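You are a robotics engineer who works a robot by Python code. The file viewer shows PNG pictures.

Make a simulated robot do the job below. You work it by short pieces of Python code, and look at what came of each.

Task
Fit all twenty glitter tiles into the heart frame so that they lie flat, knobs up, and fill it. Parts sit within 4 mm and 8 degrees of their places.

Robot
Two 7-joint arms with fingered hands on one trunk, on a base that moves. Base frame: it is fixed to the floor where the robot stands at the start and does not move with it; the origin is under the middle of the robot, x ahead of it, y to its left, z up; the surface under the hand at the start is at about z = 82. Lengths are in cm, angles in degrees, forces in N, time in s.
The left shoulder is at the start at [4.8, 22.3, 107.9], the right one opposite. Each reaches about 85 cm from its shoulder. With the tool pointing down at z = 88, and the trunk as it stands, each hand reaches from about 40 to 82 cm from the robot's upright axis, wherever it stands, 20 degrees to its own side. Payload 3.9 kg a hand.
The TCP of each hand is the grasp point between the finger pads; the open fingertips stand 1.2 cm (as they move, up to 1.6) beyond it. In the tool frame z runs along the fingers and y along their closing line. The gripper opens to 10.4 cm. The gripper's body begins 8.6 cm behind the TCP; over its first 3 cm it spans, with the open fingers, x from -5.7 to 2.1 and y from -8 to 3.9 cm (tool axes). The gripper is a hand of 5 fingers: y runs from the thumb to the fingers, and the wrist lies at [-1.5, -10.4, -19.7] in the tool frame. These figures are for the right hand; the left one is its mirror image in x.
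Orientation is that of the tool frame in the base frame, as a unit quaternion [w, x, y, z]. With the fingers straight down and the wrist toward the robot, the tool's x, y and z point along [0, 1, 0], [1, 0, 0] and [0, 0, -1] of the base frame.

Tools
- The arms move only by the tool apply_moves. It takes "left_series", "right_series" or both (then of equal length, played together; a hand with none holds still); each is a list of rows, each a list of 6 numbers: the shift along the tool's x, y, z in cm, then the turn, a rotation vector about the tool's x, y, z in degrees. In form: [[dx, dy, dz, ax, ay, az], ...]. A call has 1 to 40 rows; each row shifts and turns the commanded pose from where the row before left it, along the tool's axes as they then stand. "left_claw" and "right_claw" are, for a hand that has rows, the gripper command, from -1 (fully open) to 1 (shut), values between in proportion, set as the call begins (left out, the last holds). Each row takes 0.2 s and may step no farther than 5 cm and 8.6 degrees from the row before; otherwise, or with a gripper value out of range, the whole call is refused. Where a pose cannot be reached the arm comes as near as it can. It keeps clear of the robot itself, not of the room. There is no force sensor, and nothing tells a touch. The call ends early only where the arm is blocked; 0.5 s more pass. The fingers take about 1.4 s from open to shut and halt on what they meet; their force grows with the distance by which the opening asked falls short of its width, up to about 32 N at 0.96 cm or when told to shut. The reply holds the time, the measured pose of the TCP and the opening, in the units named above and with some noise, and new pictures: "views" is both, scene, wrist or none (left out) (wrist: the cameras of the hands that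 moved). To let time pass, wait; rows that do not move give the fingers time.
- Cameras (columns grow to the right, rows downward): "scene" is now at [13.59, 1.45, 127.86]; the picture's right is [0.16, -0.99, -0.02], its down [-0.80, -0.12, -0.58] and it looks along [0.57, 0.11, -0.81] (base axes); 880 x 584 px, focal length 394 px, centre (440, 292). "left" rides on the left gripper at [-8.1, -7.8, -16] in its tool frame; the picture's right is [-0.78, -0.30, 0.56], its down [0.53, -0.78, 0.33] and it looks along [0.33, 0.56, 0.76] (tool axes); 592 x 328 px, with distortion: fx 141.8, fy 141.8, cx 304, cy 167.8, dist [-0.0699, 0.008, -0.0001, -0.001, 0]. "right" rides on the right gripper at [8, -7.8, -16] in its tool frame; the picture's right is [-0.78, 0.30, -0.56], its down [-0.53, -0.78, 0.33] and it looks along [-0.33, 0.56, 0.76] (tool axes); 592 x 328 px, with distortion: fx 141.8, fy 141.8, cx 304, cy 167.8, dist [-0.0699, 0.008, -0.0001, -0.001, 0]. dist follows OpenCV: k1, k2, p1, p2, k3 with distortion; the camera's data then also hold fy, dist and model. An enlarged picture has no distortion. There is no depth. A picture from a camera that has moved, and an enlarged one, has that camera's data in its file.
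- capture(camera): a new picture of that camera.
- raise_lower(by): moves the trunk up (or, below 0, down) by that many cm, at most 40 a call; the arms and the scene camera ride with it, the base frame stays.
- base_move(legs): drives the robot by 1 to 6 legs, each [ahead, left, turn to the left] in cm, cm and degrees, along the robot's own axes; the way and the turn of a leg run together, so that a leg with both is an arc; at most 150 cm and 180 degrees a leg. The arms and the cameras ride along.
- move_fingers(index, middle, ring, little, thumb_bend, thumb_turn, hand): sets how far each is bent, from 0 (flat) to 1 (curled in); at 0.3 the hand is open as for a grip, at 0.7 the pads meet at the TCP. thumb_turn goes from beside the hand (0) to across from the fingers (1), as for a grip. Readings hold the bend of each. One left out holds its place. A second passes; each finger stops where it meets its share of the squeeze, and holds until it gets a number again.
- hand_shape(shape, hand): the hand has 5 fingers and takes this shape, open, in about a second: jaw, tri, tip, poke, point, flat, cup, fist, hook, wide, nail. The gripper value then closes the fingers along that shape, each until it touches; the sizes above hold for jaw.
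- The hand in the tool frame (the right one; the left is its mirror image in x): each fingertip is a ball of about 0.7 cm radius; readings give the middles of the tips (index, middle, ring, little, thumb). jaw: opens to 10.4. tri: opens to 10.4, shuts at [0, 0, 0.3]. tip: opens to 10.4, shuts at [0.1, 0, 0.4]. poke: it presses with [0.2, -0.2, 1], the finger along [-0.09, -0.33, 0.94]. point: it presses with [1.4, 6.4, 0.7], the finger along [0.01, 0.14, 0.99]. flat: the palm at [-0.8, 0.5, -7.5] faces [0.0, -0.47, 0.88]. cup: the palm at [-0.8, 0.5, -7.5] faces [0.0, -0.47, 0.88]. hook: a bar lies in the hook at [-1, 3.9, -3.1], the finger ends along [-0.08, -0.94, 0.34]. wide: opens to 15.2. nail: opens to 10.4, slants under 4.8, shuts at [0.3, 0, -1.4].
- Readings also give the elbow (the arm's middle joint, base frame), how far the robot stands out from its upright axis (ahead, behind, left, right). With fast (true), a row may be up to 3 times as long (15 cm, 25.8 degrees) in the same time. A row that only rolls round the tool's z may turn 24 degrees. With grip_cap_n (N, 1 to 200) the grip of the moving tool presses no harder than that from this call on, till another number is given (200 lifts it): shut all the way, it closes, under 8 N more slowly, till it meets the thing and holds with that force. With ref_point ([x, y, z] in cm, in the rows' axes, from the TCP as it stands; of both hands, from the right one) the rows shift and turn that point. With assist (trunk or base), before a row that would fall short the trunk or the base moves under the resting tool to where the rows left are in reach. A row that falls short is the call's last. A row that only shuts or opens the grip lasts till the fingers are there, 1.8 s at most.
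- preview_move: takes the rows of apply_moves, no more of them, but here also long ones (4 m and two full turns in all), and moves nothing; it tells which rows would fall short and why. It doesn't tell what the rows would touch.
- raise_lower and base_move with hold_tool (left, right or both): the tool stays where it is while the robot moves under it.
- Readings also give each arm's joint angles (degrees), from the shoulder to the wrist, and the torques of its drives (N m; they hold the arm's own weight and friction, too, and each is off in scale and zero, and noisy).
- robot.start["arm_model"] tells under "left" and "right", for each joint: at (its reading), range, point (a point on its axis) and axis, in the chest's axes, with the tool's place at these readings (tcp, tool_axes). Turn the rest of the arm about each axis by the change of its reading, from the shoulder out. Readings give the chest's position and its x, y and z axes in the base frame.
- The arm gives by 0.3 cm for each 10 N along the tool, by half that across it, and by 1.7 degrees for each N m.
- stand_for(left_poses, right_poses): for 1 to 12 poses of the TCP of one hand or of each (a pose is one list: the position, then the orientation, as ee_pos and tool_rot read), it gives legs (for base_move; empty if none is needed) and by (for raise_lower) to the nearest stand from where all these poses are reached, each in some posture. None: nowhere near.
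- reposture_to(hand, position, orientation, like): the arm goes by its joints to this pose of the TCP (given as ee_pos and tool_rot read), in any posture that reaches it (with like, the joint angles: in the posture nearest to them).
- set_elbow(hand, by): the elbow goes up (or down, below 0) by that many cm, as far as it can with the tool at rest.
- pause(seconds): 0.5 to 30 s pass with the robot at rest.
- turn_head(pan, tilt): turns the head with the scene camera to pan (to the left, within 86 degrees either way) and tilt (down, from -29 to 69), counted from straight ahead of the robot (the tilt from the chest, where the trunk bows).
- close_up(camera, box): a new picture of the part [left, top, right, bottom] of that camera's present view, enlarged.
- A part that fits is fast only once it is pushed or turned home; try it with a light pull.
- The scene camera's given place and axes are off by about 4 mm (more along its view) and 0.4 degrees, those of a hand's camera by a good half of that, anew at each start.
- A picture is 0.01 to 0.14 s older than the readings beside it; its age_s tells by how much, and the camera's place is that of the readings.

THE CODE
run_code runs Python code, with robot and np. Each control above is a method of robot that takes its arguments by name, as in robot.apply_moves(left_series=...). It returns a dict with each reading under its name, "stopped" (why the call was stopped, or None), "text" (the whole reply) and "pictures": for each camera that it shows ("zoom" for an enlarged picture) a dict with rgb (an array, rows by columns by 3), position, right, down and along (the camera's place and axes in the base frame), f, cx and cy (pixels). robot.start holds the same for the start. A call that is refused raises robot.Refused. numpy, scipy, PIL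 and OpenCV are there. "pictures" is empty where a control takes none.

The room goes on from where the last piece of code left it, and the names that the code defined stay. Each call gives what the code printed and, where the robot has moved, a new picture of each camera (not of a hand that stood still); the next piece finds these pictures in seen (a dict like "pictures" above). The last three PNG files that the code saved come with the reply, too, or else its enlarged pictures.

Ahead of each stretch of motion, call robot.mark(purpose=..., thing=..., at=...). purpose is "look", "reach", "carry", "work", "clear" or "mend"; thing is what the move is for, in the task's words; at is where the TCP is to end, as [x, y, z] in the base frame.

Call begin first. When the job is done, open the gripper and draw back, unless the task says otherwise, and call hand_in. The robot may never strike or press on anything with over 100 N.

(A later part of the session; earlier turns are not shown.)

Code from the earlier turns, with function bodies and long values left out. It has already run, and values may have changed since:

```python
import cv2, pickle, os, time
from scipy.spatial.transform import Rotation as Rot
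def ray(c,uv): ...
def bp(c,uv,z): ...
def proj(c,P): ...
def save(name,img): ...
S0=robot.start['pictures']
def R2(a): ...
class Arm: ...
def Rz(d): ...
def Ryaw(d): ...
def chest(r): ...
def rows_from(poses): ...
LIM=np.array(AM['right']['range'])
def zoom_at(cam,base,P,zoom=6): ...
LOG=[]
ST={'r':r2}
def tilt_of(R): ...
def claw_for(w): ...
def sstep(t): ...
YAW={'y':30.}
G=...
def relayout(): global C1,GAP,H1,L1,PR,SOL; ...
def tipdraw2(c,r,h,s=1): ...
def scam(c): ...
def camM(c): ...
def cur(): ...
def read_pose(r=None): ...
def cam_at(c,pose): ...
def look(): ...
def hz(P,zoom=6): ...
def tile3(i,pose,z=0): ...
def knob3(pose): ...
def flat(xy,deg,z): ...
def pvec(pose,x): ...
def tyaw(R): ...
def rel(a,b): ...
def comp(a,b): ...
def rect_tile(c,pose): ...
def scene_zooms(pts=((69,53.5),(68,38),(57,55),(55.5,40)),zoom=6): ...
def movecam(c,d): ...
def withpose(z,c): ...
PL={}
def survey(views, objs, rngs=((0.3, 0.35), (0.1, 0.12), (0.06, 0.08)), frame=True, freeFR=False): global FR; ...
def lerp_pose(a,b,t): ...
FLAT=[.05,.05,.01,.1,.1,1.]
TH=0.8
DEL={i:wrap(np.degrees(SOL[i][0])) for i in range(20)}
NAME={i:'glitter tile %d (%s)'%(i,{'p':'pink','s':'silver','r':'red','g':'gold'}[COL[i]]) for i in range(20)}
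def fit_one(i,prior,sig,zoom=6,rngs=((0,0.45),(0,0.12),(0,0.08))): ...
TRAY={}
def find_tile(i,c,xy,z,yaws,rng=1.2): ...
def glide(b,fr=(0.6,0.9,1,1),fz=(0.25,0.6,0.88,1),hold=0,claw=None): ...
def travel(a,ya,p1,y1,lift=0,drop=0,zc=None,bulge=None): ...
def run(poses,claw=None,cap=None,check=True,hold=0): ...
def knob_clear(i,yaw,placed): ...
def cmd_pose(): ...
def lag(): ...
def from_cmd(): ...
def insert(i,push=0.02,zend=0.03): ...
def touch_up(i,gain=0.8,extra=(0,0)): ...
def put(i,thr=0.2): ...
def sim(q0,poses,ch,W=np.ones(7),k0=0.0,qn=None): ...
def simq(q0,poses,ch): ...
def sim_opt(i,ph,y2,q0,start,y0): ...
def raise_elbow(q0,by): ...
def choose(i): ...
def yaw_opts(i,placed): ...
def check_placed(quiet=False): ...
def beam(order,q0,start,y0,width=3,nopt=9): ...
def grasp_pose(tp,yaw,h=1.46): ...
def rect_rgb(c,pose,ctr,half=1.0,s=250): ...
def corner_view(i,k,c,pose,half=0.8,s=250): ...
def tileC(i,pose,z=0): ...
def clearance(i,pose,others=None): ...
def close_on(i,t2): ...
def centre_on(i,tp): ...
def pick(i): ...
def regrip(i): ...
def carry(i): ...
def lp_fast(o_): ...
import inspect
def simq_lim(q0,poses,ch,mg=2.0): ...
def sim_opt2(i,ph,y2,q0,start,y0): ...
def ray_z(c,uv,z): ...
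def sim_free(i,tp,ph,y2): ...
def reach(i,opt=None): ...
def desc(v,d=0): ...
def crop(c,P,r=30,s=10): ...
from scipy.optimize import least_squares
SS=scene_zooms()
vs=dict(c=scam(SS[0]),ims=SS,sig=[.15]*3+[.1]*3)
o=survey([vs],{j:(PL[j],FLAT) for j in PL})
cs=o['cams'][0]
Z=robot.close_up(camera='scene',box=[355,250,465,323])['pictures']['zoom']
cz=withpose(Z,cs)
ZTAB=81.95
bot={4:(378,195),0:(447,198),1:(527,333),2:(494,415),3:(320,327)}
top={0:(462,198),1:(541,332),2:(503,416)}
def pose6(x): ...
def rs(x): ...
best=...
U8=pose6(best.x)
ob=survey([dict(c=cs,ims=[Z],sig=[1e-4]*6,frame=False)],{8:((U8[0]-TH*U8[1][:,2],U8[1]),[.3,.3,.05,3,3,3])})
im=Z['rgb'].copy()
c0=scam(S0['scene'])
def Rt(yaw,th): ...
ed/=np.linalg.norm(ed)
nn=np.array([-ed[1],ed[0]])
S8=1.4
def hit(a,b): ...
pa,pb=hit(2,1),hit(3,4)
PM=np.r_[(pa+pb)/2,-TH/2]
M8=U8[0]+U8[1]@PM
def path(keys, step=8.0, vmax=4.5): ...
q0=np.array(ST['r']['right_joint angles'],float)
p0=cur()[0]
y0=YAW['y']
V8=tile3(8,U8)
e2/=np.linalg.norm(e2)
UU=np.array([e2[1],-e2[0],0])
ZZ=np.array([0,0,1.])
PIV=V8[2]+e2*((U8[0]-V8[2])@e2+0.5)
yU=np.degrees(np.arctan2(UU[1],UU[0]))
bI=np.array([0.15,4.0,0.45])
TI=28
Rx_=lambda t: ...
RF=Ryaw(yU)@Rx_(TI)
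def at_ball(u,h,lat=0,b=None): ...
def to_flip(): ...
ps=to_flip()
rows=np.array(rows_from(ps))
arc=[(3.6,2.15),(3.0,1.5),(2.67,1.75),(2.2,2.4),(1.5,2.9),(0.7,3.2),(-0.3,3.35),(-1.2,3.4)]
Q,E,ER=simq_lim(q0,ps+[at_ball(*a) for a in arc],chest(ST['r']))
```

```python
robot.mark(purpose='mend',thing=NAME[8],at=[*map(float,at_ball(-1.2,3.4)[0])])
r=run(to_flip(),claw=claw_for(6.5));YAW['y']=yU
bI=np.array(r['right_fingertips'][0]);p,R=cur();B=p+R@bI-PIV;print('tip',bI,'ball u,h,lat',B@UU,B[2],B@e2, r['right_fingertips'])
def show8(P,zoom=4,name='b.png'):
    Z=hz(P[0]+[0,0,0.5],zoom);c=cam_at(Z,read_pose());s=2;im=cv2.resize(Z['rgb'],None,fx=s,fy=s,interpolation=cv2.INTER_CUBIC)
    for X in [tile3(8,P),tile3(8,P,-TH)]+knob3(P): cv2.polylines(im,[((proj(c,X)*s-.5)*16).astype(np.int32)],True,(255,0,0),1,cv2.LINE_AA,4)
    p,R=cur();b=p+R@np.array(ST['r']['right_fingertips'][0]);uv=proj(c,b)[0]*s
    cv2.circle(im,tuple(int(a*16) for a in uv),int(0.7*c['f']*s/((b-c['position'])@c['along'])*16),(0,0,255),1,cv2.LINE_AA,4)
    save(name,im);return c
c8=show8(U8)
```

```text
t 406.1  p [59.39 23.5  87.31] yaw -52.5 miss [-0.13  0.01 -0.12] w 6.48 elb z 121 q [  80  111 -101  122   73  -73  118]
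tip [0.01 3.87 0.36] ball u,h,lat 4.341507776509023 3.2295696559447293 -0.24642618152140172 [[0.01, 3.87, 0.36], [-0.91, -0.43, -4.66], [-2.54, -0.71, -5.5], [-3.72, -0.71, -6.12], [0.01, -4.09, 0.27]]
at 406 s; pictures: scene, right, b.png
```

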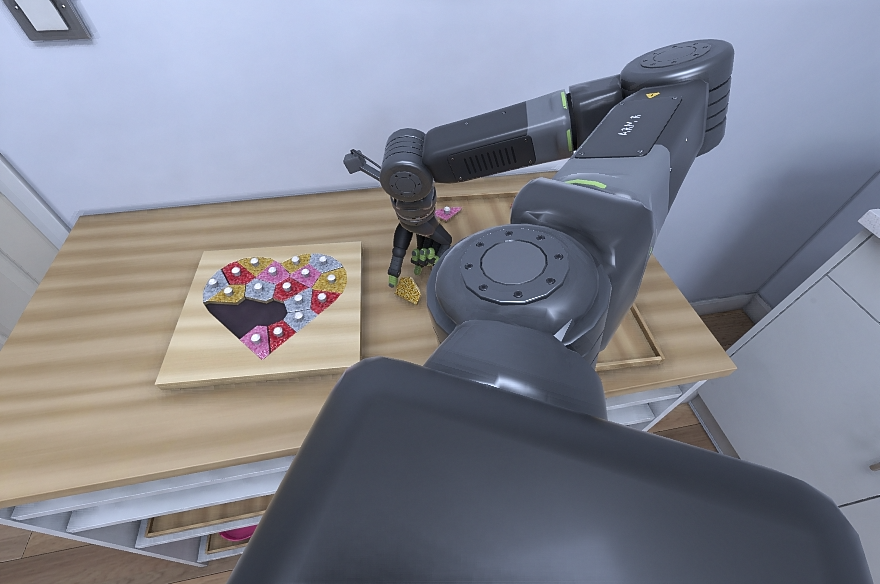

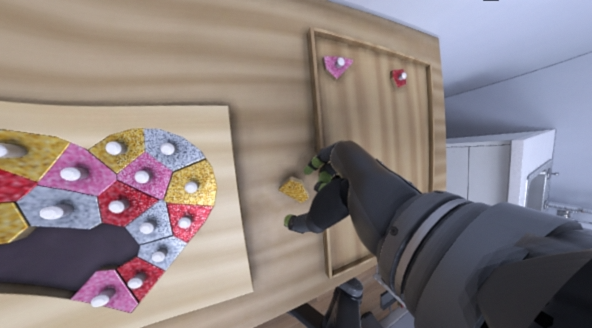

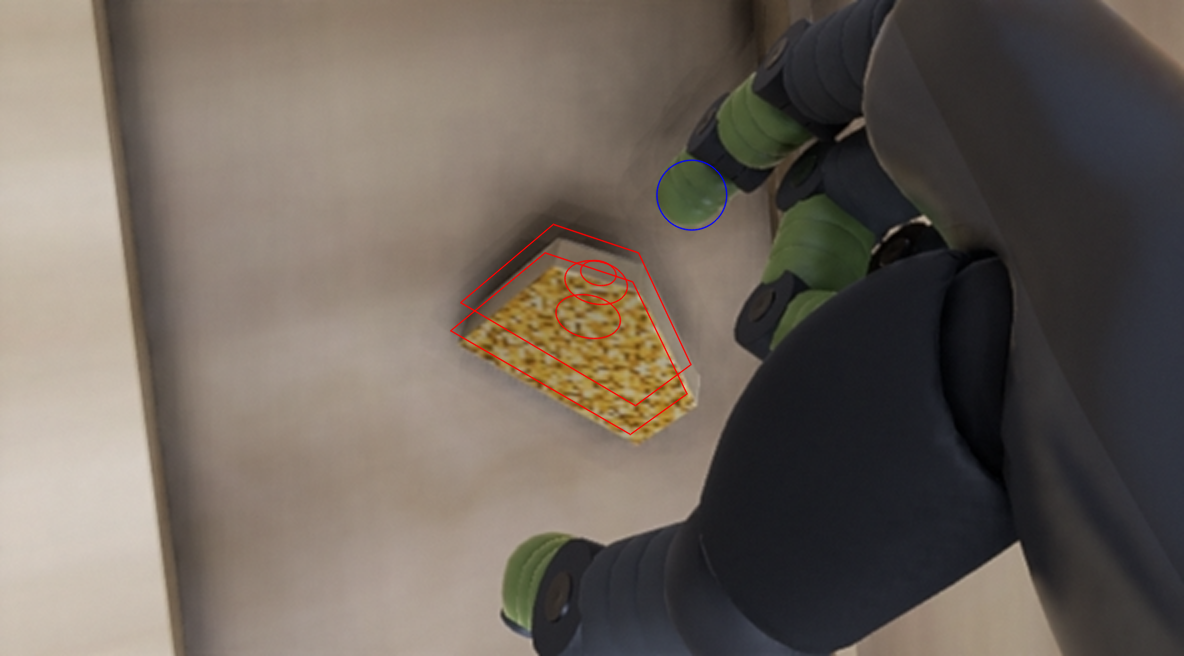

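```python
Hs=[hz(np.r_[p_,84.2],4) for p_ in ((68,38),(61,40),(66,46))];c_=cam_at(Hs[0],read_pose())
oh=survey([dict(c=c_,ims=Hs,sig=[.4]*3+[.8]*3)],{j:(PL[j],[1e-4]*6) for j in PL});print(oh['dc'][0],oh['sdc'],{k:v for k,v in oh['st'].items()})
cc=withpose(c8,oh['cams'][0])
obs=[(tile3(8,U8,-TH)[k],uv) for k,uv in {3:(459,343),4:(556,266),1:(698,404),2:(638,445)}.items()]+[(tile3(8,U8)[4],(562,238))]
print([(proj(cc,X)[0]*2-uv).round(0) for X,uv in obs])
def rr(x): return np.r_[np.concatenate([proj(movecam(cc,np.r_[x,0,0,0]),X)[0]*2-uv for X,uv in obs])/2,x/0.1]
x=least_squares(rr,np.zeros(3)).x;print('extra shift',x)
cc=movecam(cc,np.r_[x,0,0,0]);p,R=read_pose();bc=camM(c8).T@(p+R@bI-c8['position']);Bt=cc['position']+camM(cc)@bc
print('true ball',(Bt-PIV)@UU,(Bt-PIV)[2],(Bt-PIV)@e2,'offset',Bt-(p+R@bI))
z=robot.close_up(camera='scene',box=[365,235,465,310])
```

```text
[ 0.28  0.05 -0.05 -0.03  0.01  0.06] [[0.01 0.   0.01 0.02 0.02 0.01]] {(0, 'f'): (18, 0.05), (0, 10): (94, 0.03), (0, 12): (132, 0.02), (0, 17): (57, 0.04), (0, 19): (74, 0.03), (0, 15): (69, 0.03), (0, 16): (50, 0.05), (0, 7): (72, 0.03), (0, 5): (58, 0.02), (0, 14): (49, 0.02), (0, 18): (13, 0.06), (0, 6): (3, 0.05), (0, 1): (66, 0.02)}
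[array([-2., -0.]), array([-4.,  0.]), array([-5.,  2.]), array([-2.,  1.]), array([-2., -1.])]
extra shift [ 0.01  0.05 -0.02]
true ball 4.451735514946641 3.167504563560499 0.04644494957534828 offset [ 0.3   0.09 -0.06]
at 406 s; pictures: 1696_zoom.png, 1697_zoom.png, 1698_zoom.png
```

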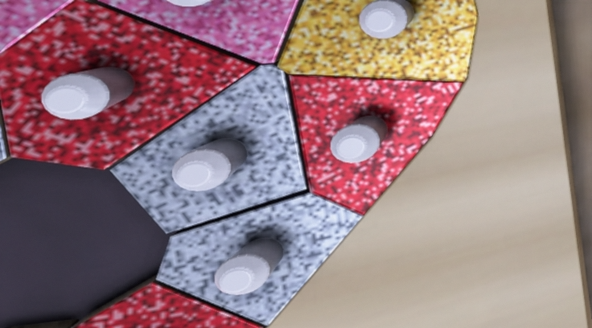

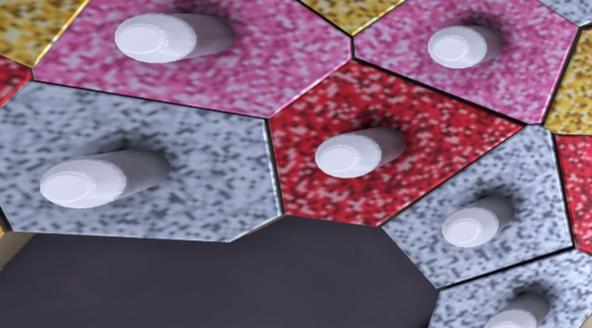

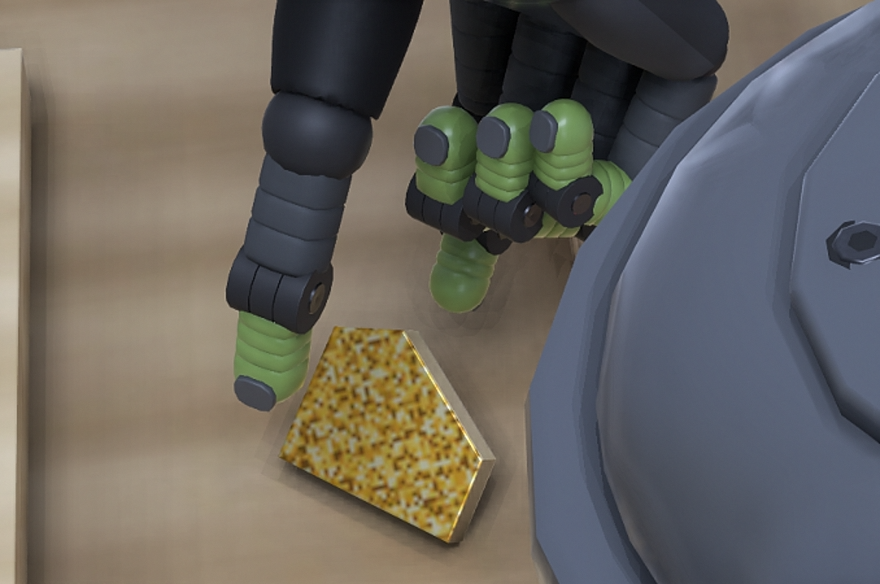

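```python
p,R=read_pose()
def on_x(uv,x):
    d=R.T@ray(c8,np.array(uv)/2)[0];o_=R.T@(c8['position']-p);return o_+d*(x-o_[0])/d[0]
KN_={'midDIP':on_x((763,300),-0.2),'midPIP':on_x((800,168),-0.2),'idxDIP':on_x((705,128),0.8),'idxPIP':on_x((775,55),0.95),'thumbIP':on_x((558,595),0.9)}
for k,v in KN_.items():
    d=R@(v-bI);print(k,v,'rel. to ball u %.2f h %.2f'%(d@UU,d[2]))
```

```text
midDIP [-0.2   0.52 -2.98] rel. to ball u -1.40 h 4.52
midPIP [-0.2   3.28 -2.94] rel. to ball u 1.02 h 3.20
idxDIP [ 0.8   4.49 -0.85] rel. to ball u 1.11 h 0.77
idxPIP [ 0.95  5.15 -2.9 ] rel. to ball u 2.65 h 2.28
thumbIP [ 0.9  -4.67 -1.73] rel. to ball u -6.56 h 5.84
at 406 s; pictures: none, as the robot has not moved
```

```python
p,R=cur();u0,h0=(Bt-PIV)@UU,(Bt-PIV)[2]
arc=[(4.25,2.65),(3.7,1.9),(3.15,1.58),(2.8,1.8),(2.55,2.15),(2.2,2.5),(1.75,2.82),(1.2,3.1),(0.6,3.25),(0,3.32),(-0.6,3.36),(-1.1,3.4)]
r=run([(p,R)]+[(p+(u-u0)*UU+(h-h0)*ZZ,R) for u,h in arc])
z=robot.close_up(camera='scene',box=[350,245,450,320]);Z=hz(PIV-2.4*UU+ZZ,4)
```

```text
t 409.0  p [56.28 27.96 87.63] yaw -52.5 miss [0.28 0.06 0.09] w 6.43 elb z 120 q [  79  106 -100  129   71  -77  130]
at 409 s; pictures: scene, right, 1702_zoom.png, 1703_zoom.png
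```

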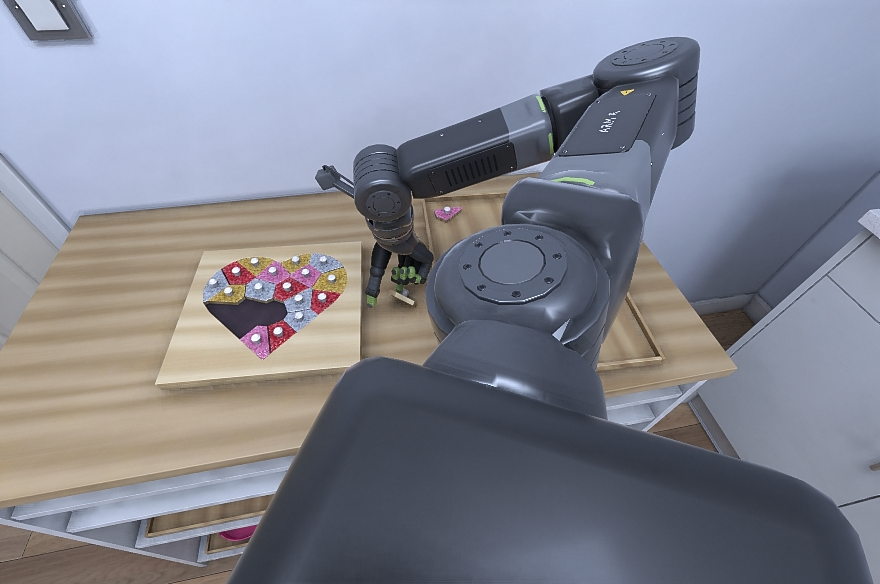

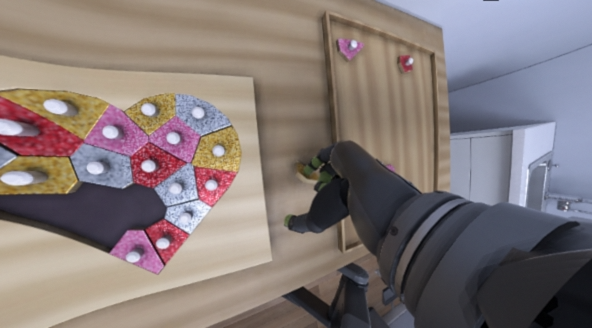

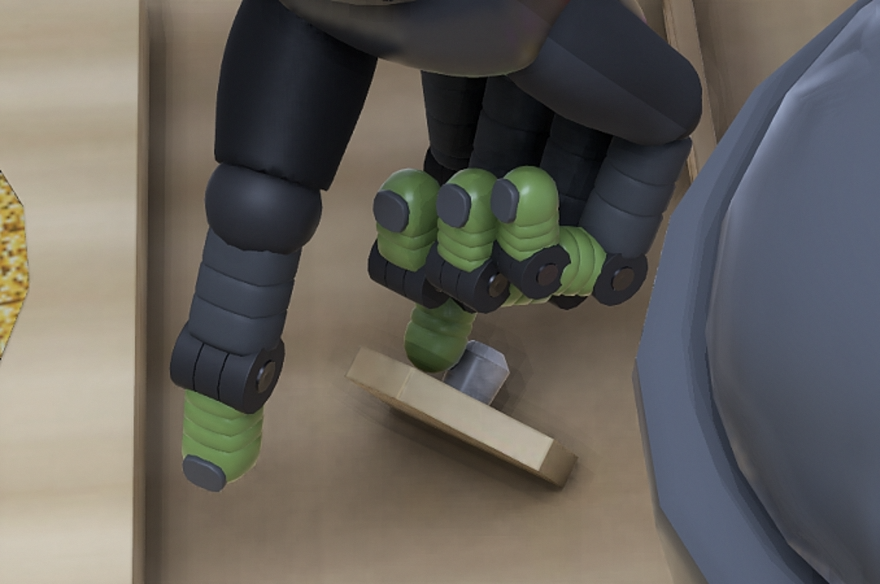

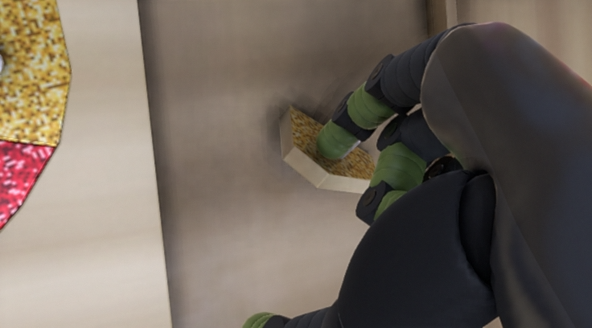

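```python
SS=scene_zooms();o=survey([dict(c=scam(SS[0]),ims=SS,sig=[.15]*3+[.1]*3)],{j:(PL[j],FLAT) for j in PL});cs=o['cams'][0]
Z=robot.close_up(camera='scene',box=[350,245,450,320])['pictures']['zoom'];cz=withpose(Z,cs)
bot={4:(346,377),0:(396,400),1:(539,471),2:(562,487)};top={4:(360,347),0:(411,368),1:(554,439),2:(578,459)}
def rs(x):
    P=pose6(x);B=tile3(8,P,-TH);T_=tile3(8,P,0)
    e=[(proj(cz,B[k])[0]-uv)/2 for k,uv in bot.items()]+[(proj(cz,T_[k])[0]-uv)/2 for k,uv in top.items()]
    return np.r_[np.concatenate(e),(B[[2,3],2]-ZTAB)/0.05]
R0=Rot.from_rotvec(-np.radians(80)*e2).as_matrix()@U8[1];R0b=Rot.from_rotvec(np.radians(80)*e2).as_matrix()@U8[1]
s=min([least_squares(rs,np.r_[PIV+[-1,1,1.8],Rot.from_matrix(R_).as_rotvec()]) for R_ in (R0,R0b)],key=lambda s:s.cost);U9=pose6(s.x);print(s.cost,U9[0],U9[1][:,2],tile3(8,U9,-TH))
B=tile3(8,U9,-TH);d=B[3]-B[2];yw=np.degrees(np.arctan2(d[1],d[0])-np.arctan2(ed[1],ed[0]));T8=flat(B[2][:2]-R2(np.radians(yw))@L1[8][2],yw,ZTAB+TH);print(T8[0],yw)
D8=DEL[8]+360-yw;q0=np.array(ST['r']['right_joint angles'],float)
for ph in range(-70,30,10):
    s=sim_free(8,T8,ph,ph+D8)
    PL[8]=flat(SOL[8][1],np.degrees(SOL[8][0]),G['zr'])
    b=beam([0,13],s['q'],s['end'],ph+D8,2,8);del PL[8]
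    print(ph,round(ph+D8),'m %.0f j%d ez %.0f n %d'%(s['m'],s['j'],s['ez'],s['n']),s['qp'].round(),s['q'].round(),round(knob_clear(8,ph+D8,list(PL)),2),round(b[0]),[tuple(int(v) for v in t[:5]) for t in b[4]])
```

```text
6.032843877574142 [57.78 25.01 83.82] [ 0.57 -0.66  0.49] [[56.91 26.68 85.47]
 [55.28 24.04 83.79]
 [55.89 23.22 81.95]
 [59.56 26.36 81.95]
 [58.39 27.56 84.94]]
[56.76 26.2  82.75] 17.088642210349043
-70 100 m 4 j7 ez 116 n 38 [  72.   86. -103.  127.   60. -102.  168.] [ 79.  75. -95. 101. 103. -40. -33.] 2.0 77 [(0, 65, 192, 10, 5), (13, 140, 67, 14, 2)]
-60 110 m 9 j6 ez 115 n 36 [  70.   88. -104.  130.   53. -100.  161.] [ 76.  73. -91.  97. 111. -47. -49.] 2.0 83 [(0, -25, 102, 33, 2), (13, 140, 67, 17, 2)]
-50 120 m 13 j6 ez 114 n 35 [  69.   90. -104.  133.   46.  -97.  154.] [ 73.  70. -87.  92. 116. -54. -61.] 2.0 84 [(0, -25, 102, 33, 2), (13, 140, 67, 18, 2)]
-40 130 m 8 j4 ez 113 n 37 [  69.   92. -106.  136.   39.  -94.  146.] [ 72.  67. -84.  87. 119. -62. -72.] 2.0 86 [(0, -25, 102, 33, 2), (13, 140, 67, 18, 2)]
-30 140 m 2 j4 ez 113 n 39 [  68.   95. -108.  138.   32.  -89.  138.] [ 70.  64. -80.  83. 119. -70. -81.] 2.0 87 [(0, -25, 102, 33, 2), (13, 140, 67, 19, 2)]
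-20 150 m -1 j4 ez 112 n 40 [  68.   99. -110.  139.   25.  -82.  130.] [ 68.  61. -76.  79. 118. -78. -89.] 2.0 90 [(0, -40, 87, 35, 2), (13, 140, 67, 19, 2)]
-10 160 m -2 j4 ez 111 n 41 [  69.  103. -112.  140.   19.  -75.  122.] [ 67.  57. -72.  75. 115. -87. -96.] 2.0 91 [(0, -40, 87, 29, 6), (13, 140, 67, 20, 2)]
0 170 m -0 j4 ez 110 n 42 [  71.  107. -115.  140.   15.  -66.  113.] [  66.   53.  -69.   71.  112.  -95. -104.] 1.83 94 [(0, -55, 72, 21, 6), (13, 140, 67, 19, 2)]
10 180 m 3 j4 ez 109 n 43 [  74.  112. -119.  139.   13.  -57.  102.] [  65.   50.  -66.   68.  107. -102. -111.] 1.4 97 [(0, -70, 57, 13, 6), (13, 140, 67, 18, 2)]
20 190 m 7 j6 ez 108 n 45 [  79.  116. -121.  137.   14.  -47.   89.] [  66.   47.  -65.   66.  103. -108. -119.] 1.02 107 [(0, -85, 42, 7, 6), (13, 125, 52, 14, 2)]
at 409 s; pictures: 1708_zoom.png, 1709_zoom.png, 1710_zoom.png
```

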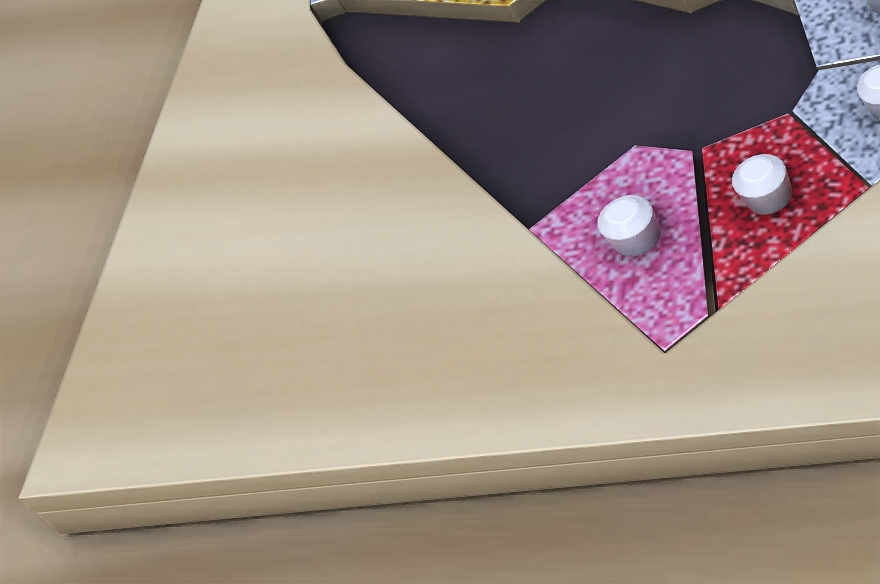

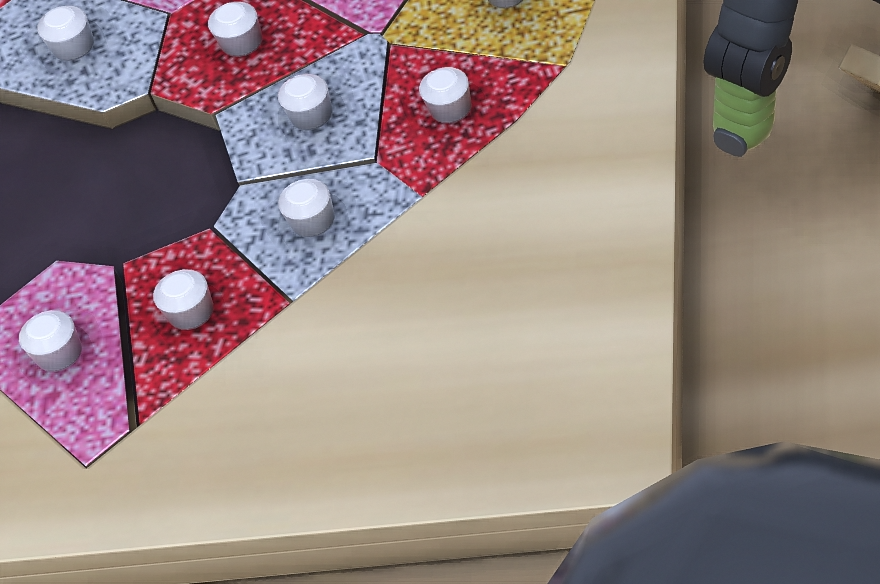

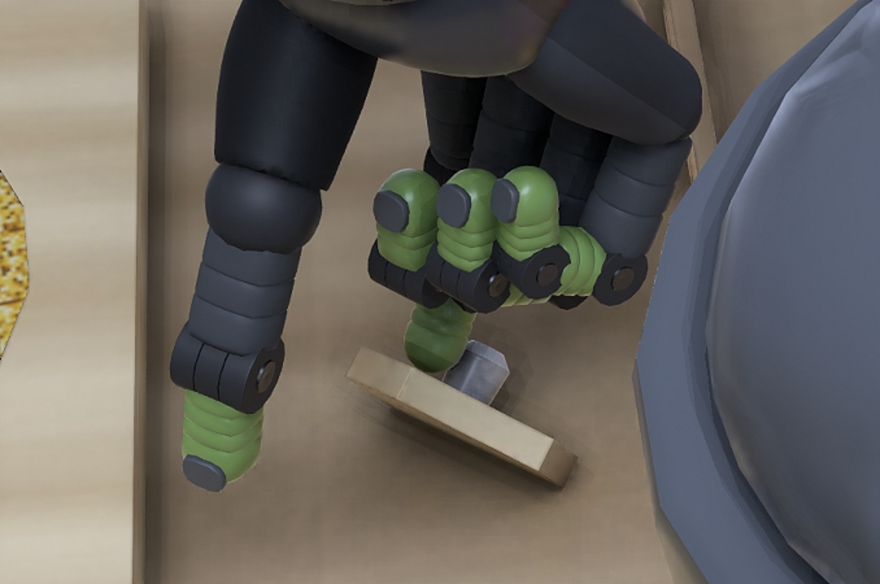

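```python
ST['ph'],ST['y2']=yU,yU+D8
robot.mark(purpose='mend',thing=NAME[8],at=[*map(float,T8[0][:2]),float(T8[0][2]+1.3)])
p,R=cur();H=T8[0]+[0,0,3.3]-np.array([0.2,0.08,0])
ps=[(p,R)]
for s,dz,t in ((0,0.15,24),(0.05,0.3,18),(0.25,0.25,11),(0.55,-0.2,5),(0.85,-0.9,1.5),(1,None,0)):
    x=p+(H-p)*s;x[2]=H[2] if dz is None else p[2]+dz;ps.append((x,Ryaw(yU)@Rx_(t)))
r=run(ps,claw=claw_for(2.3))
SC=robot.capture(camera='scene')['pictures']['scene'];Zs=zoom_at('scene',SC,T8[0],6)
tp,st=fit_one(8,T8,[.4,.4,.1,.3,.3,5]);print(tp[0],tyaw(tp[1]),st,rel(cur(),tp)[0],ST['r']['right_fingertips'][0],ST['r']['right_fingertips'][4])
```

```text
t 410.6  p [56.63 26.1  86.02] yaw -52.3 miss [ 0.07 -0.02 -0.03] w 2.29 elb z 118 q [  71   91 -102  135   49 -100  154]
[56.96 25.75 82.74] 14.937573962382992 (42, 0.02) [0.05 0.5  3.28] [0.0, 1.24, 0.22] [0.07, -1.61, 0.18]
at 411 s; pictures: scene, right, 1715_zoom.png, 1716_zoom.png
```

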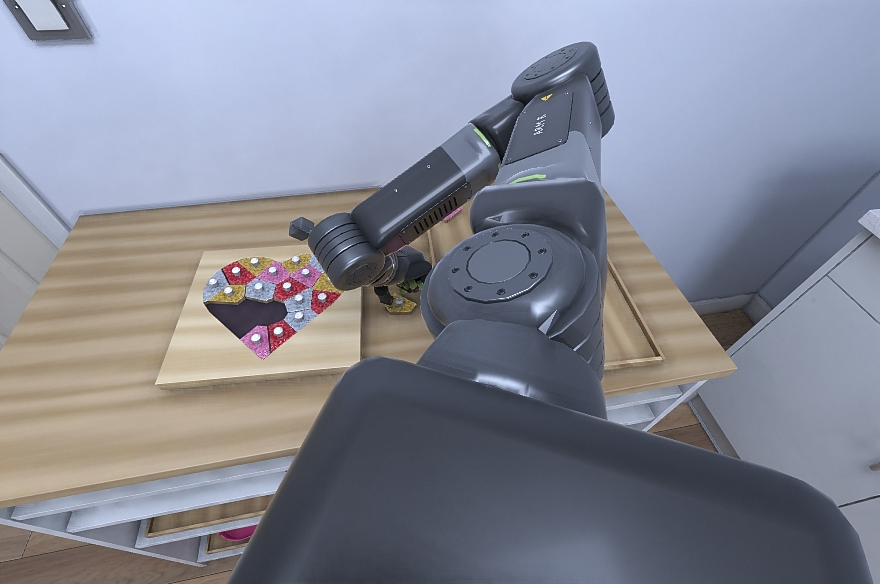

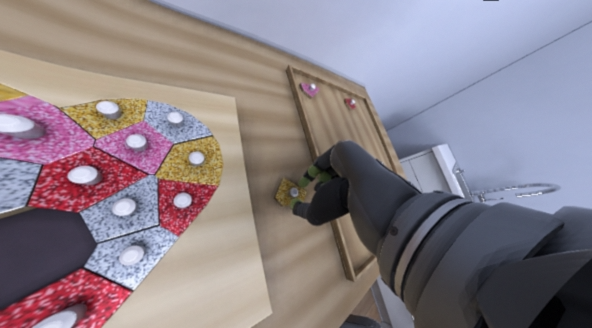

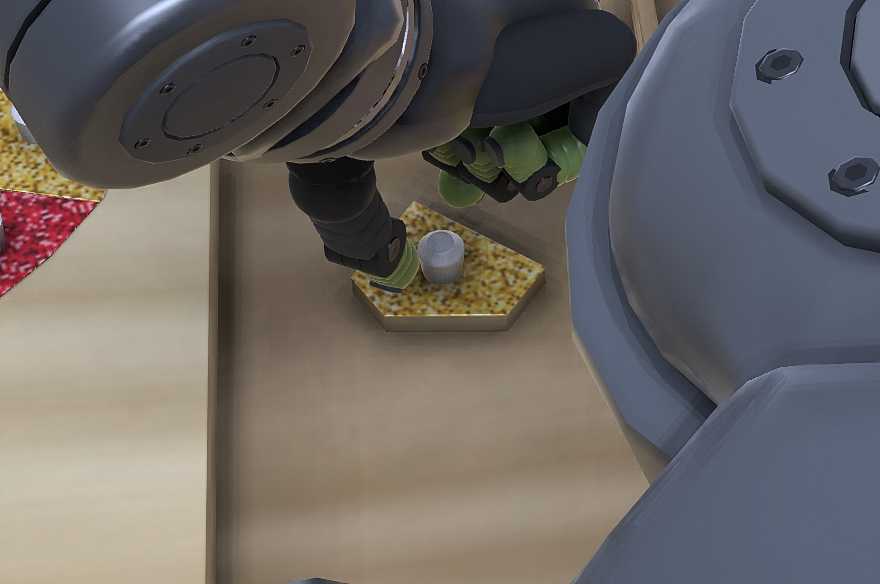

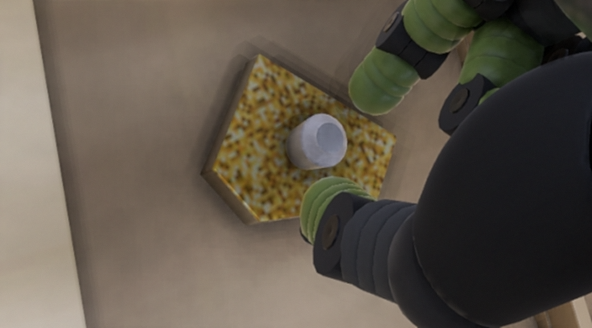

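```python
HZ_=1.28
def centre_on(i,tp):
    for k in range(4):
        t2,st=fit_one(i,tp,[.2,.2,.1,.3,.3,3]);h=rel(cur(),t2)[0];print('   knob in the open pinch',h,st,ST['r']['right_fingertips'][0],ST['r']['right_fingertips'][4])
        if (-0.09<h[0]<0.11 and 1.19<h[2]<1.36 and -0.12<h[1]<0.25) or k==3: return t2
        g=grasp_pose(flat(t2[0][:2],0,t2[0][2]),ST['ph'],HZ_);p,R=cur()
        glide((p+(g[0]-p)*[0.65,0.65,0.7],R),(1,),(1,));tp=t2
def held_state(i,t2):
    t3,st=fit_one(i,t2,[.2,.2,.05,3,3,6]);ST['hold']=rel(cur(),t3);ST['tile']=t3;h=ST['hold'][0];r=ST['r'];tips=r['right_fingertips'];gap=tips[0][1]-tips[4][1]
    print('   held',h,'turned %.1f'%tyaw(t3[1]),'tilt',tilt_of(t3[1]),st,'tips',tips[0],tips[4],'apart %.2f'%gap,r['right_bend'],r['right_grip_width'],r['t']);return h,gap,st
def close_on(i,t2,cap=3):
    r=robot.apply_moves(right_series=[[0]*6]*4,right_claw=1.0,grip_cap_n=cap);ST['r']=r;look();LOG.append((None,r,cur()))
    h,gap,st=held_state(i,t2)
    if st[0]<12 or not -0.14<h[0]<0.15 or h[2]>1.42 or not 1.95<gap<2.8 or np.abs(tilt_of(ST['tile'][1])).max()>4: raise RuntimeError('poor grip')
TRAY[8]=tp;ST['y2']=yU+DEL[8]+360-tyaw(tp[1])
tp=flat(tp[0][:2],tyaw(tp[1]),tp[0][2]);g=grasp_pose(tp,ST['ph'],HZ_+0.03)
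glide((g[0]+0.6*lag(),g[1]),fr=(0.7,1,1,1,1),fz=(0.05,0.3,0.62,0.88,1),claw=claw_for(2.7));close_on(8,centre_on(8,tp))
```

```text
t 412.2  p [57.04 25.66 84.07] yaw -52.3 miss [-0.04 -0.14  0.05] w 2.67 elb z 118 q [  69   90 -104  132   47  -98  155]
   knob in the open pinch [-0.05 -0.04  1.27] (41, 0.02) [-0.04, 2.06, 0.37] [-0.05, -2.25, 0.32]
   held [ 0.   -0.06  1.27] turned 9.1 tilt [0.03 0.26] (1, 0.01) tips [0.08, 1.53, 0.35] [0.01, -1.51, 0.38] apart 3.04 [0.64, 0.96, 0.98, 0.99, 0.64, 1.0] 1.82 413.6
Traceback (most recent call last):
  File "code127", line 17, in <module>
    glide((g[0]+0.6*lag(),g[1]),fr=(0.7,1,1,1,1),fz=(0.05,0.3,0.62,0.88,1),claw=claw_for(2.7));close_on(8,centre_on(8,tp))
                                                                                               ~~~~~~~~^^^^^^^^^^^^^^^^^^^
  File "code127", line 14, in close_on
    if st[0]<12 or not -0.14<h[0]<0.15 or h[2]>1.42 or not 1.95<gap<2.8 or np.abs(tilt_of(ST['tile'][1])).max()>4: raise RuntimeError('poor grip')
                                                                                                                   ^^^^^^^^^^^^^^^^^^^^^^^^^^^^^^^
RuntimeError: poor grip
at 414 s; pictures: scene, right, 1720_zoom.png, 1723_zoom.png
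```

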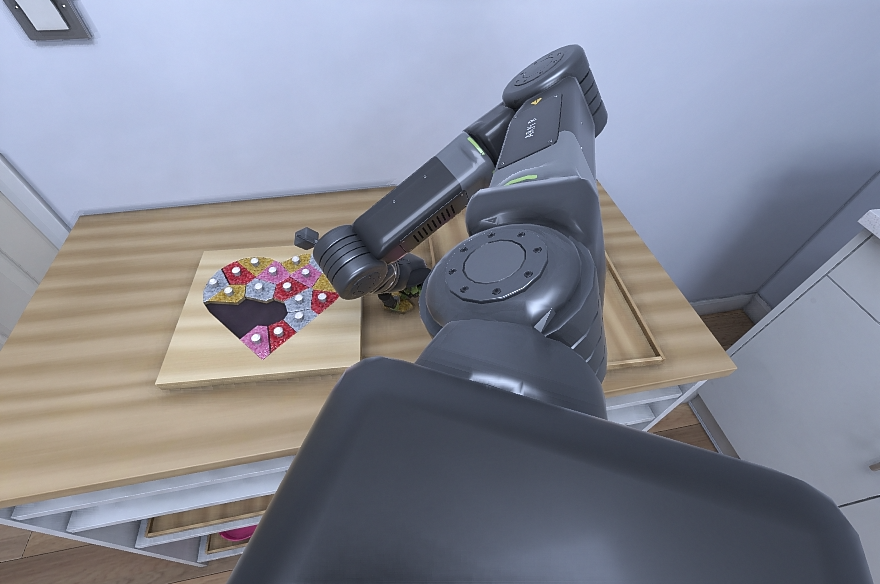

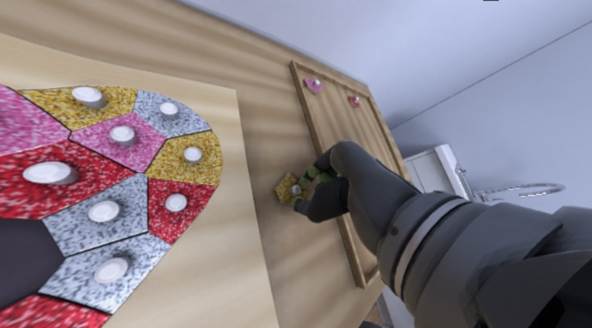

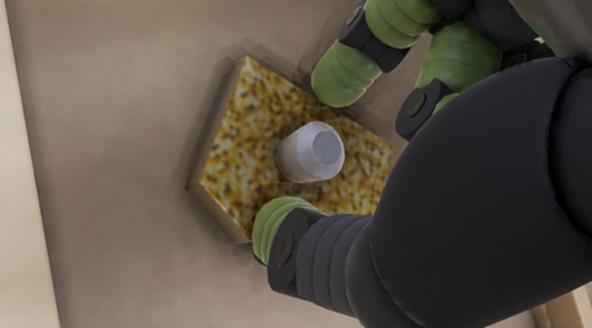

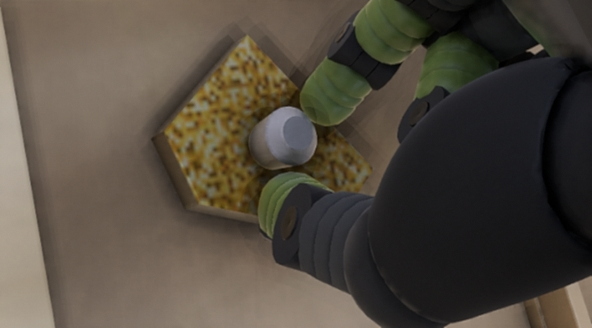

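```python
Z=hz(tp[0]+[0,0,0.1],6);c=cam_at(Z,read_pose());b=find_tile(8,c,tp[0][:2],tp[0][2],np.arange(-20,50,3));print(b[0],b[1][0],tyaw(b[1][1]))
t3,st=fit_one(8,b[1],[.2,.2,.1,3,3,3]);print(t3[0],tyaw(t3[1]),tilt_of(t3[1]),st,rel(cur(),t3)[0])
print(ST['r']['right_ee_pos'],ST['r']['right_joint torques'],LOG[-2][1]['right_joint torques'])
SC=robot.capture(camera='scene')['pictures']['scene'];Zs=zoom_at('scene',SC,t3[0],12)
Z=hz(t3[0]+[0,0,0.5],9)
Zl=robot.capture(camera='left')['pictures']['left'];save('b.png',Zl['rgb'])
```

```text
0.3777993 [57.61 26.03 82.74] -2.0
[57.61 26.08 82.82] -2.4587365796648935 [0.43 0.9 ] (39, 0.02) [0.71 0.01 1.25]
[56.99, 25.77, 83.95] [4.45, 5.31, 6.94, 1.14, -0.34, -0.65, -0.1] [1.9, 2.43, 7.78, -1.19, 0.4, -0.52, -0.11]
at 414 s; pictures: b.png
```

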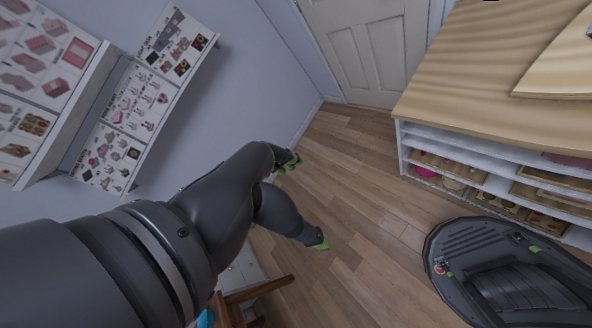

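```python
c=cam_at(Z,read_pose());im=tipdraw2(c,dict(ST['r'],right_ee_pos=list(cur()[0])),'right',2);save('b.png',im);save('c.png',Zs['rgb'])
```

```text
at 414 s; pictures: b.png, c.png
```

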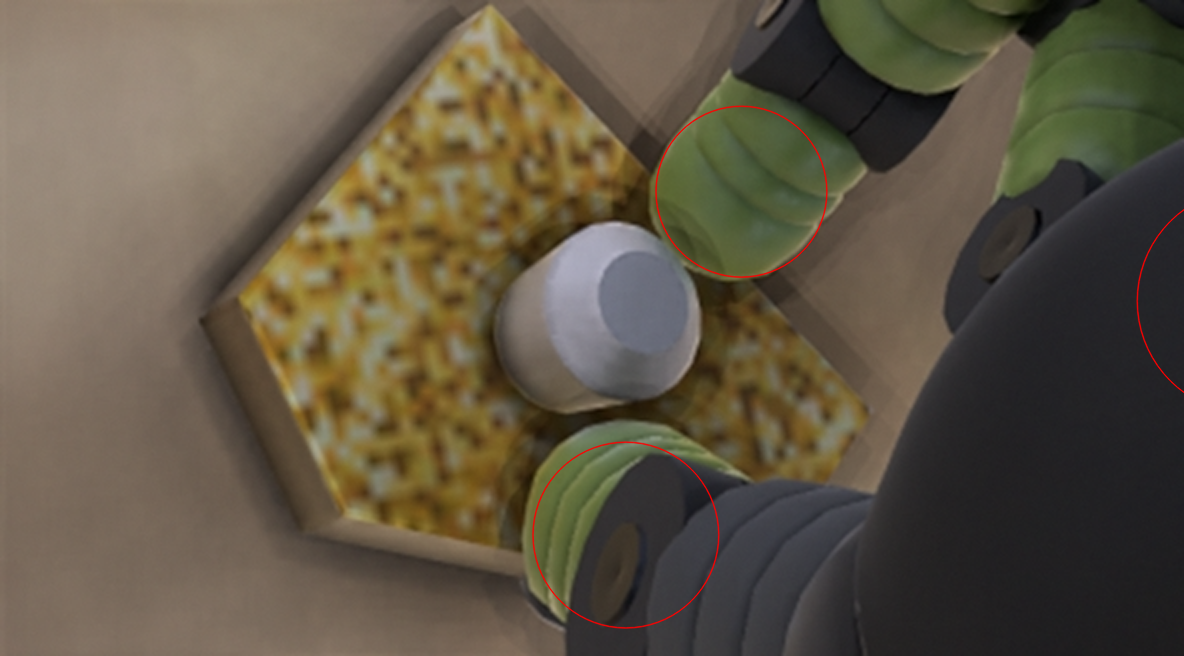

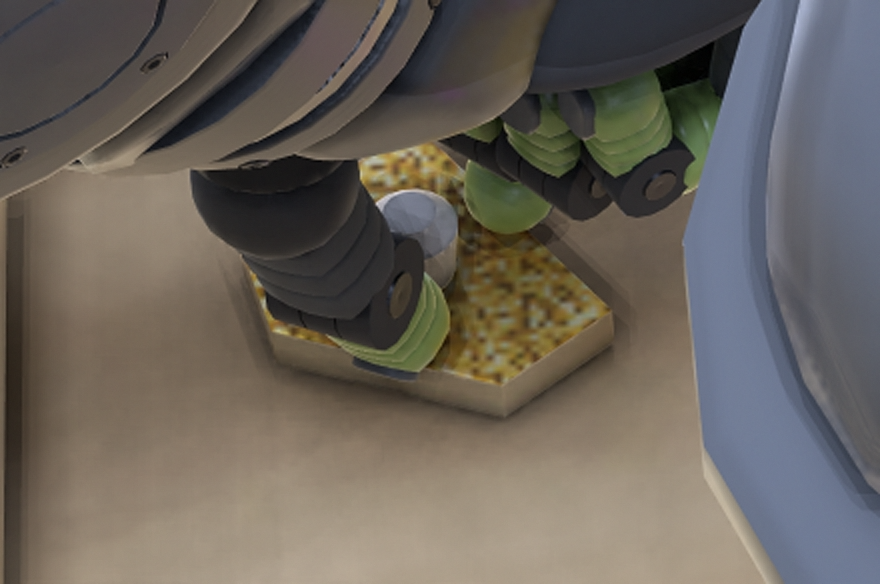

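```python
HZ_=1.46
def centre_on(i,tp):
    for k in range(4):
        t2,st=fit_one(i,tp,[.2,.2,.1,.3,.3,3]);h=rel(cur(),t2)[0];print('   knob in the open pinch',h,st,ST['r']['right_fingertips'][0],ST['r']['right_fingertips'][4])
        if (-0.1<h[0]<0.1 and 1.39<h[2]<1.53 and -0.15<h[1]<0.22) or k==3: return t2
        g=grasp_pose(flat(t2[0][:2],0,t2[0][2]),ST['ph'],HZ_);p,R=cur()
        glide((p+(g[0]-p)*[0.65,0.65,0.7],R),(1,),(1,));tp=t2
def close_on(i,t2,cap=3.5):
    r=robot.apply_moves(right_series=[[0]*6]*5,right_claw=1.0,grip_cap_n=cap);ST['r']=r;look();LOG.append((None,r,cur()))
    h,gap,st=held_state(i,t2)
    if st[0]<12 or not -0.14<h[0]<0.15 or h[2]>1.54 or not 1.95<gap<2.8 or np.abs(tilt_of(ST['tile'][1])).max()>4: raise RuntimeError('poor grip')
p,R=cur();tp=flat(t3[0][:2],tyaw(t3[1]),82.77);g=grasp_pose(tp,ST['ph'],HZ_);d=g[0]-p;dz=np.array([0,0,d[2]])
run([(p,R),(p+0.05*dz,R),(p+0.5*dz,R),(p+dz,R),(p+dz+0.6*(d-dz),R),(p+dz+0.95*(d-dz),R)],claw=claw_for(2.4),check=False)
close_on(8,centre_on(8,tp))
Z=hz(ST['tile'][0]+[0,0,0.5],9);SC=robot.capture(camera='scene')['pictures']['scene'];Zs=zoom_at('scene',SC,ST['tile'][0],12)
```

```text
t 415.6  p [57.6  26.27 84.23] yaw -52.3 miss [0.03 0.2  0.  ] w 2.67 elb z 118 q [  69   89 -103  131   48  -98  154]
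   knob in the open pinch [0.04 0.11 1.5 ] (40, 0.02) [0.03, 1.89, 0.39] [-0.02, -2.0, 0.2]
   held [ 0.17 -0.16  1.53] turned -1.1 tilt [-0.13  0.22] (31, 0.02) tips [0.17, 0.99, 0.37] [0.03, -1.53, 0.26] apart 2.52 [0.67, 0.97, 0.99, 1.0, 0.65, 1.0] 0.76 417.7
Traceback (most recent call last):
  File "code130", line 14, in <module>
    close_on(8,centre_on(8,tp))
    ~~~~~~~~^^^^^^^^^^^^^^^^^^^
  File "code130", line 11, in close_on
    if st[0]<12 or not -0.14<h[0]<0.15 or h[2]>1.54 or not 1.95<gap<2.8 or np.abs(tilt_of(ST['tile'][1])).max()>4: raise RuntimeError('poor grip')
                                                                                                                   ^^^^^^^^^^^^^^^^^^^^^^^^^^^^^^^
RuntimeError: poor grip
at 418 s; pictures: scene, right, 1733_zoom.png, 1736_zoom.png
```

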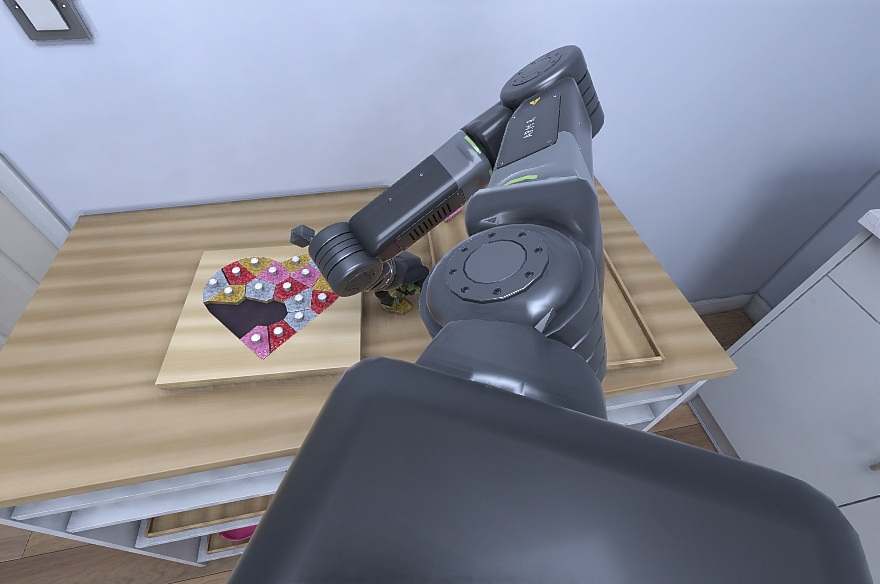

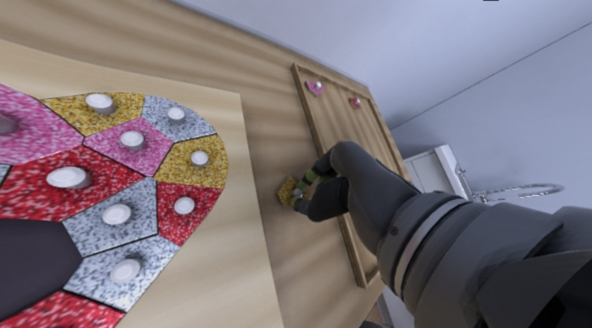

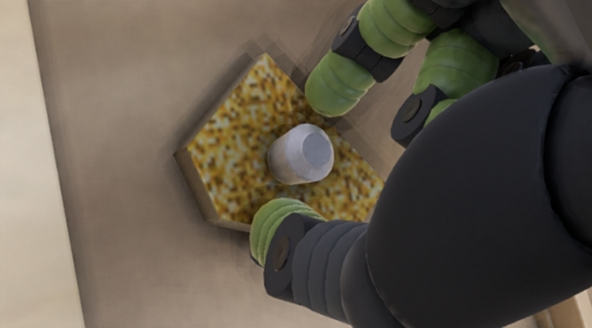

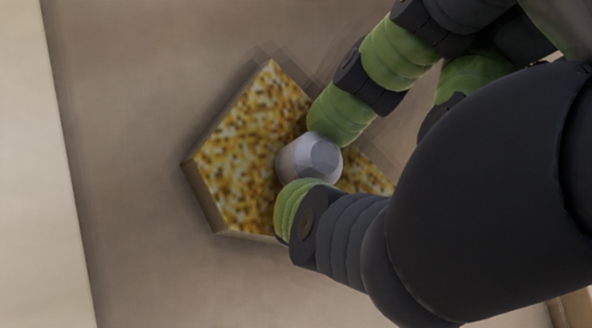

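```python
robot.mark(purpose='carry',thing=NAME[8],at=[*map(float,SOL[8][1]),float(G['zr']+1.45)])
def test_lift(i):
    p,R=cur();run([(p+[0,0,d],R) for d in (0,0.1,0.25,0.45,0.65,0.8,0.9)],check=False)
    h0=ST['hold'][0].copy();h,gap,st=held_state(i,comp(cur(),ST['hold']));print('   creep',h-h0);return h-h0
test_lift(8)
Z=hz(ST['tile'][0]+[0,0,0.5],9);SC=robot.capture(camera='scene')['pictures']['scene'];Zs=zoom_at('scene',SC,ST['tile'][0],12)
c=cam_at(Z,read_pose());im=tipdraw2(c,dict(ST['r'],right_ee_pos=list(cur()[0])),'right',2);save('b.png',im);save('c.png',Zs['rgb'])
for k in range(3):
    time.sleep(0.5);held_state(8,ST['tile'])
```

```text
t 419.3  p [57.48 26.15 85.21] yaw -52.3 miss [-0.03  0.15  0.04] w 0.76 elb z 118 q [  70   90 -102  132   48  -99  154]
   held [ 0.17 -0.17  1.53] turned -1.4 tilt [0.1  0.01] (31, 0.02) tips [0.17, 0.99, 0.37] [0.03, -1.53, 0.26] apart 2.52 [0.67, 0.97, 0.99, 1.0, 0.65, 1.0] 0.76 419.3
   creep [ 0.   -0.01 -0.  ]
   held [ 0.18 -0.18  1.52] turned -1.4 tilt [ 0.03 -0.08] (31, 0.02) tips [0.17, 0.99, 0.37] [0.03, -1.53, 0.26] apart 2.52 [0.67, 0.97, 0.99, 1.0, 0.65, 1.0] 0.76 419.3
   held [ 0.18 -0.18  1.52] turned -1.4 tilt [ 0.03 -0.11] (31, 0.02) tips [0.17, 0.99, 0.37] [0.03, -1.53, 0.26] apart 2.52 [0.67, 0.97, 0.99, 1.0, 0.65, 1.0] 0.76 419.3
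   held [ 0.18 -0.19  1.51] turned -1.4 tilt [ 0.02 -0.12] (31, 0.02) tips [0.17, 0.99, 0.37] [0.03, -1.53, 0.26] apart 2.52 [0.67, 0.97, 0.99, 1.0, 0.65, 1.0] 0.76 419.3
at 419 s; pictures: scene, right, b.png, c.png
```

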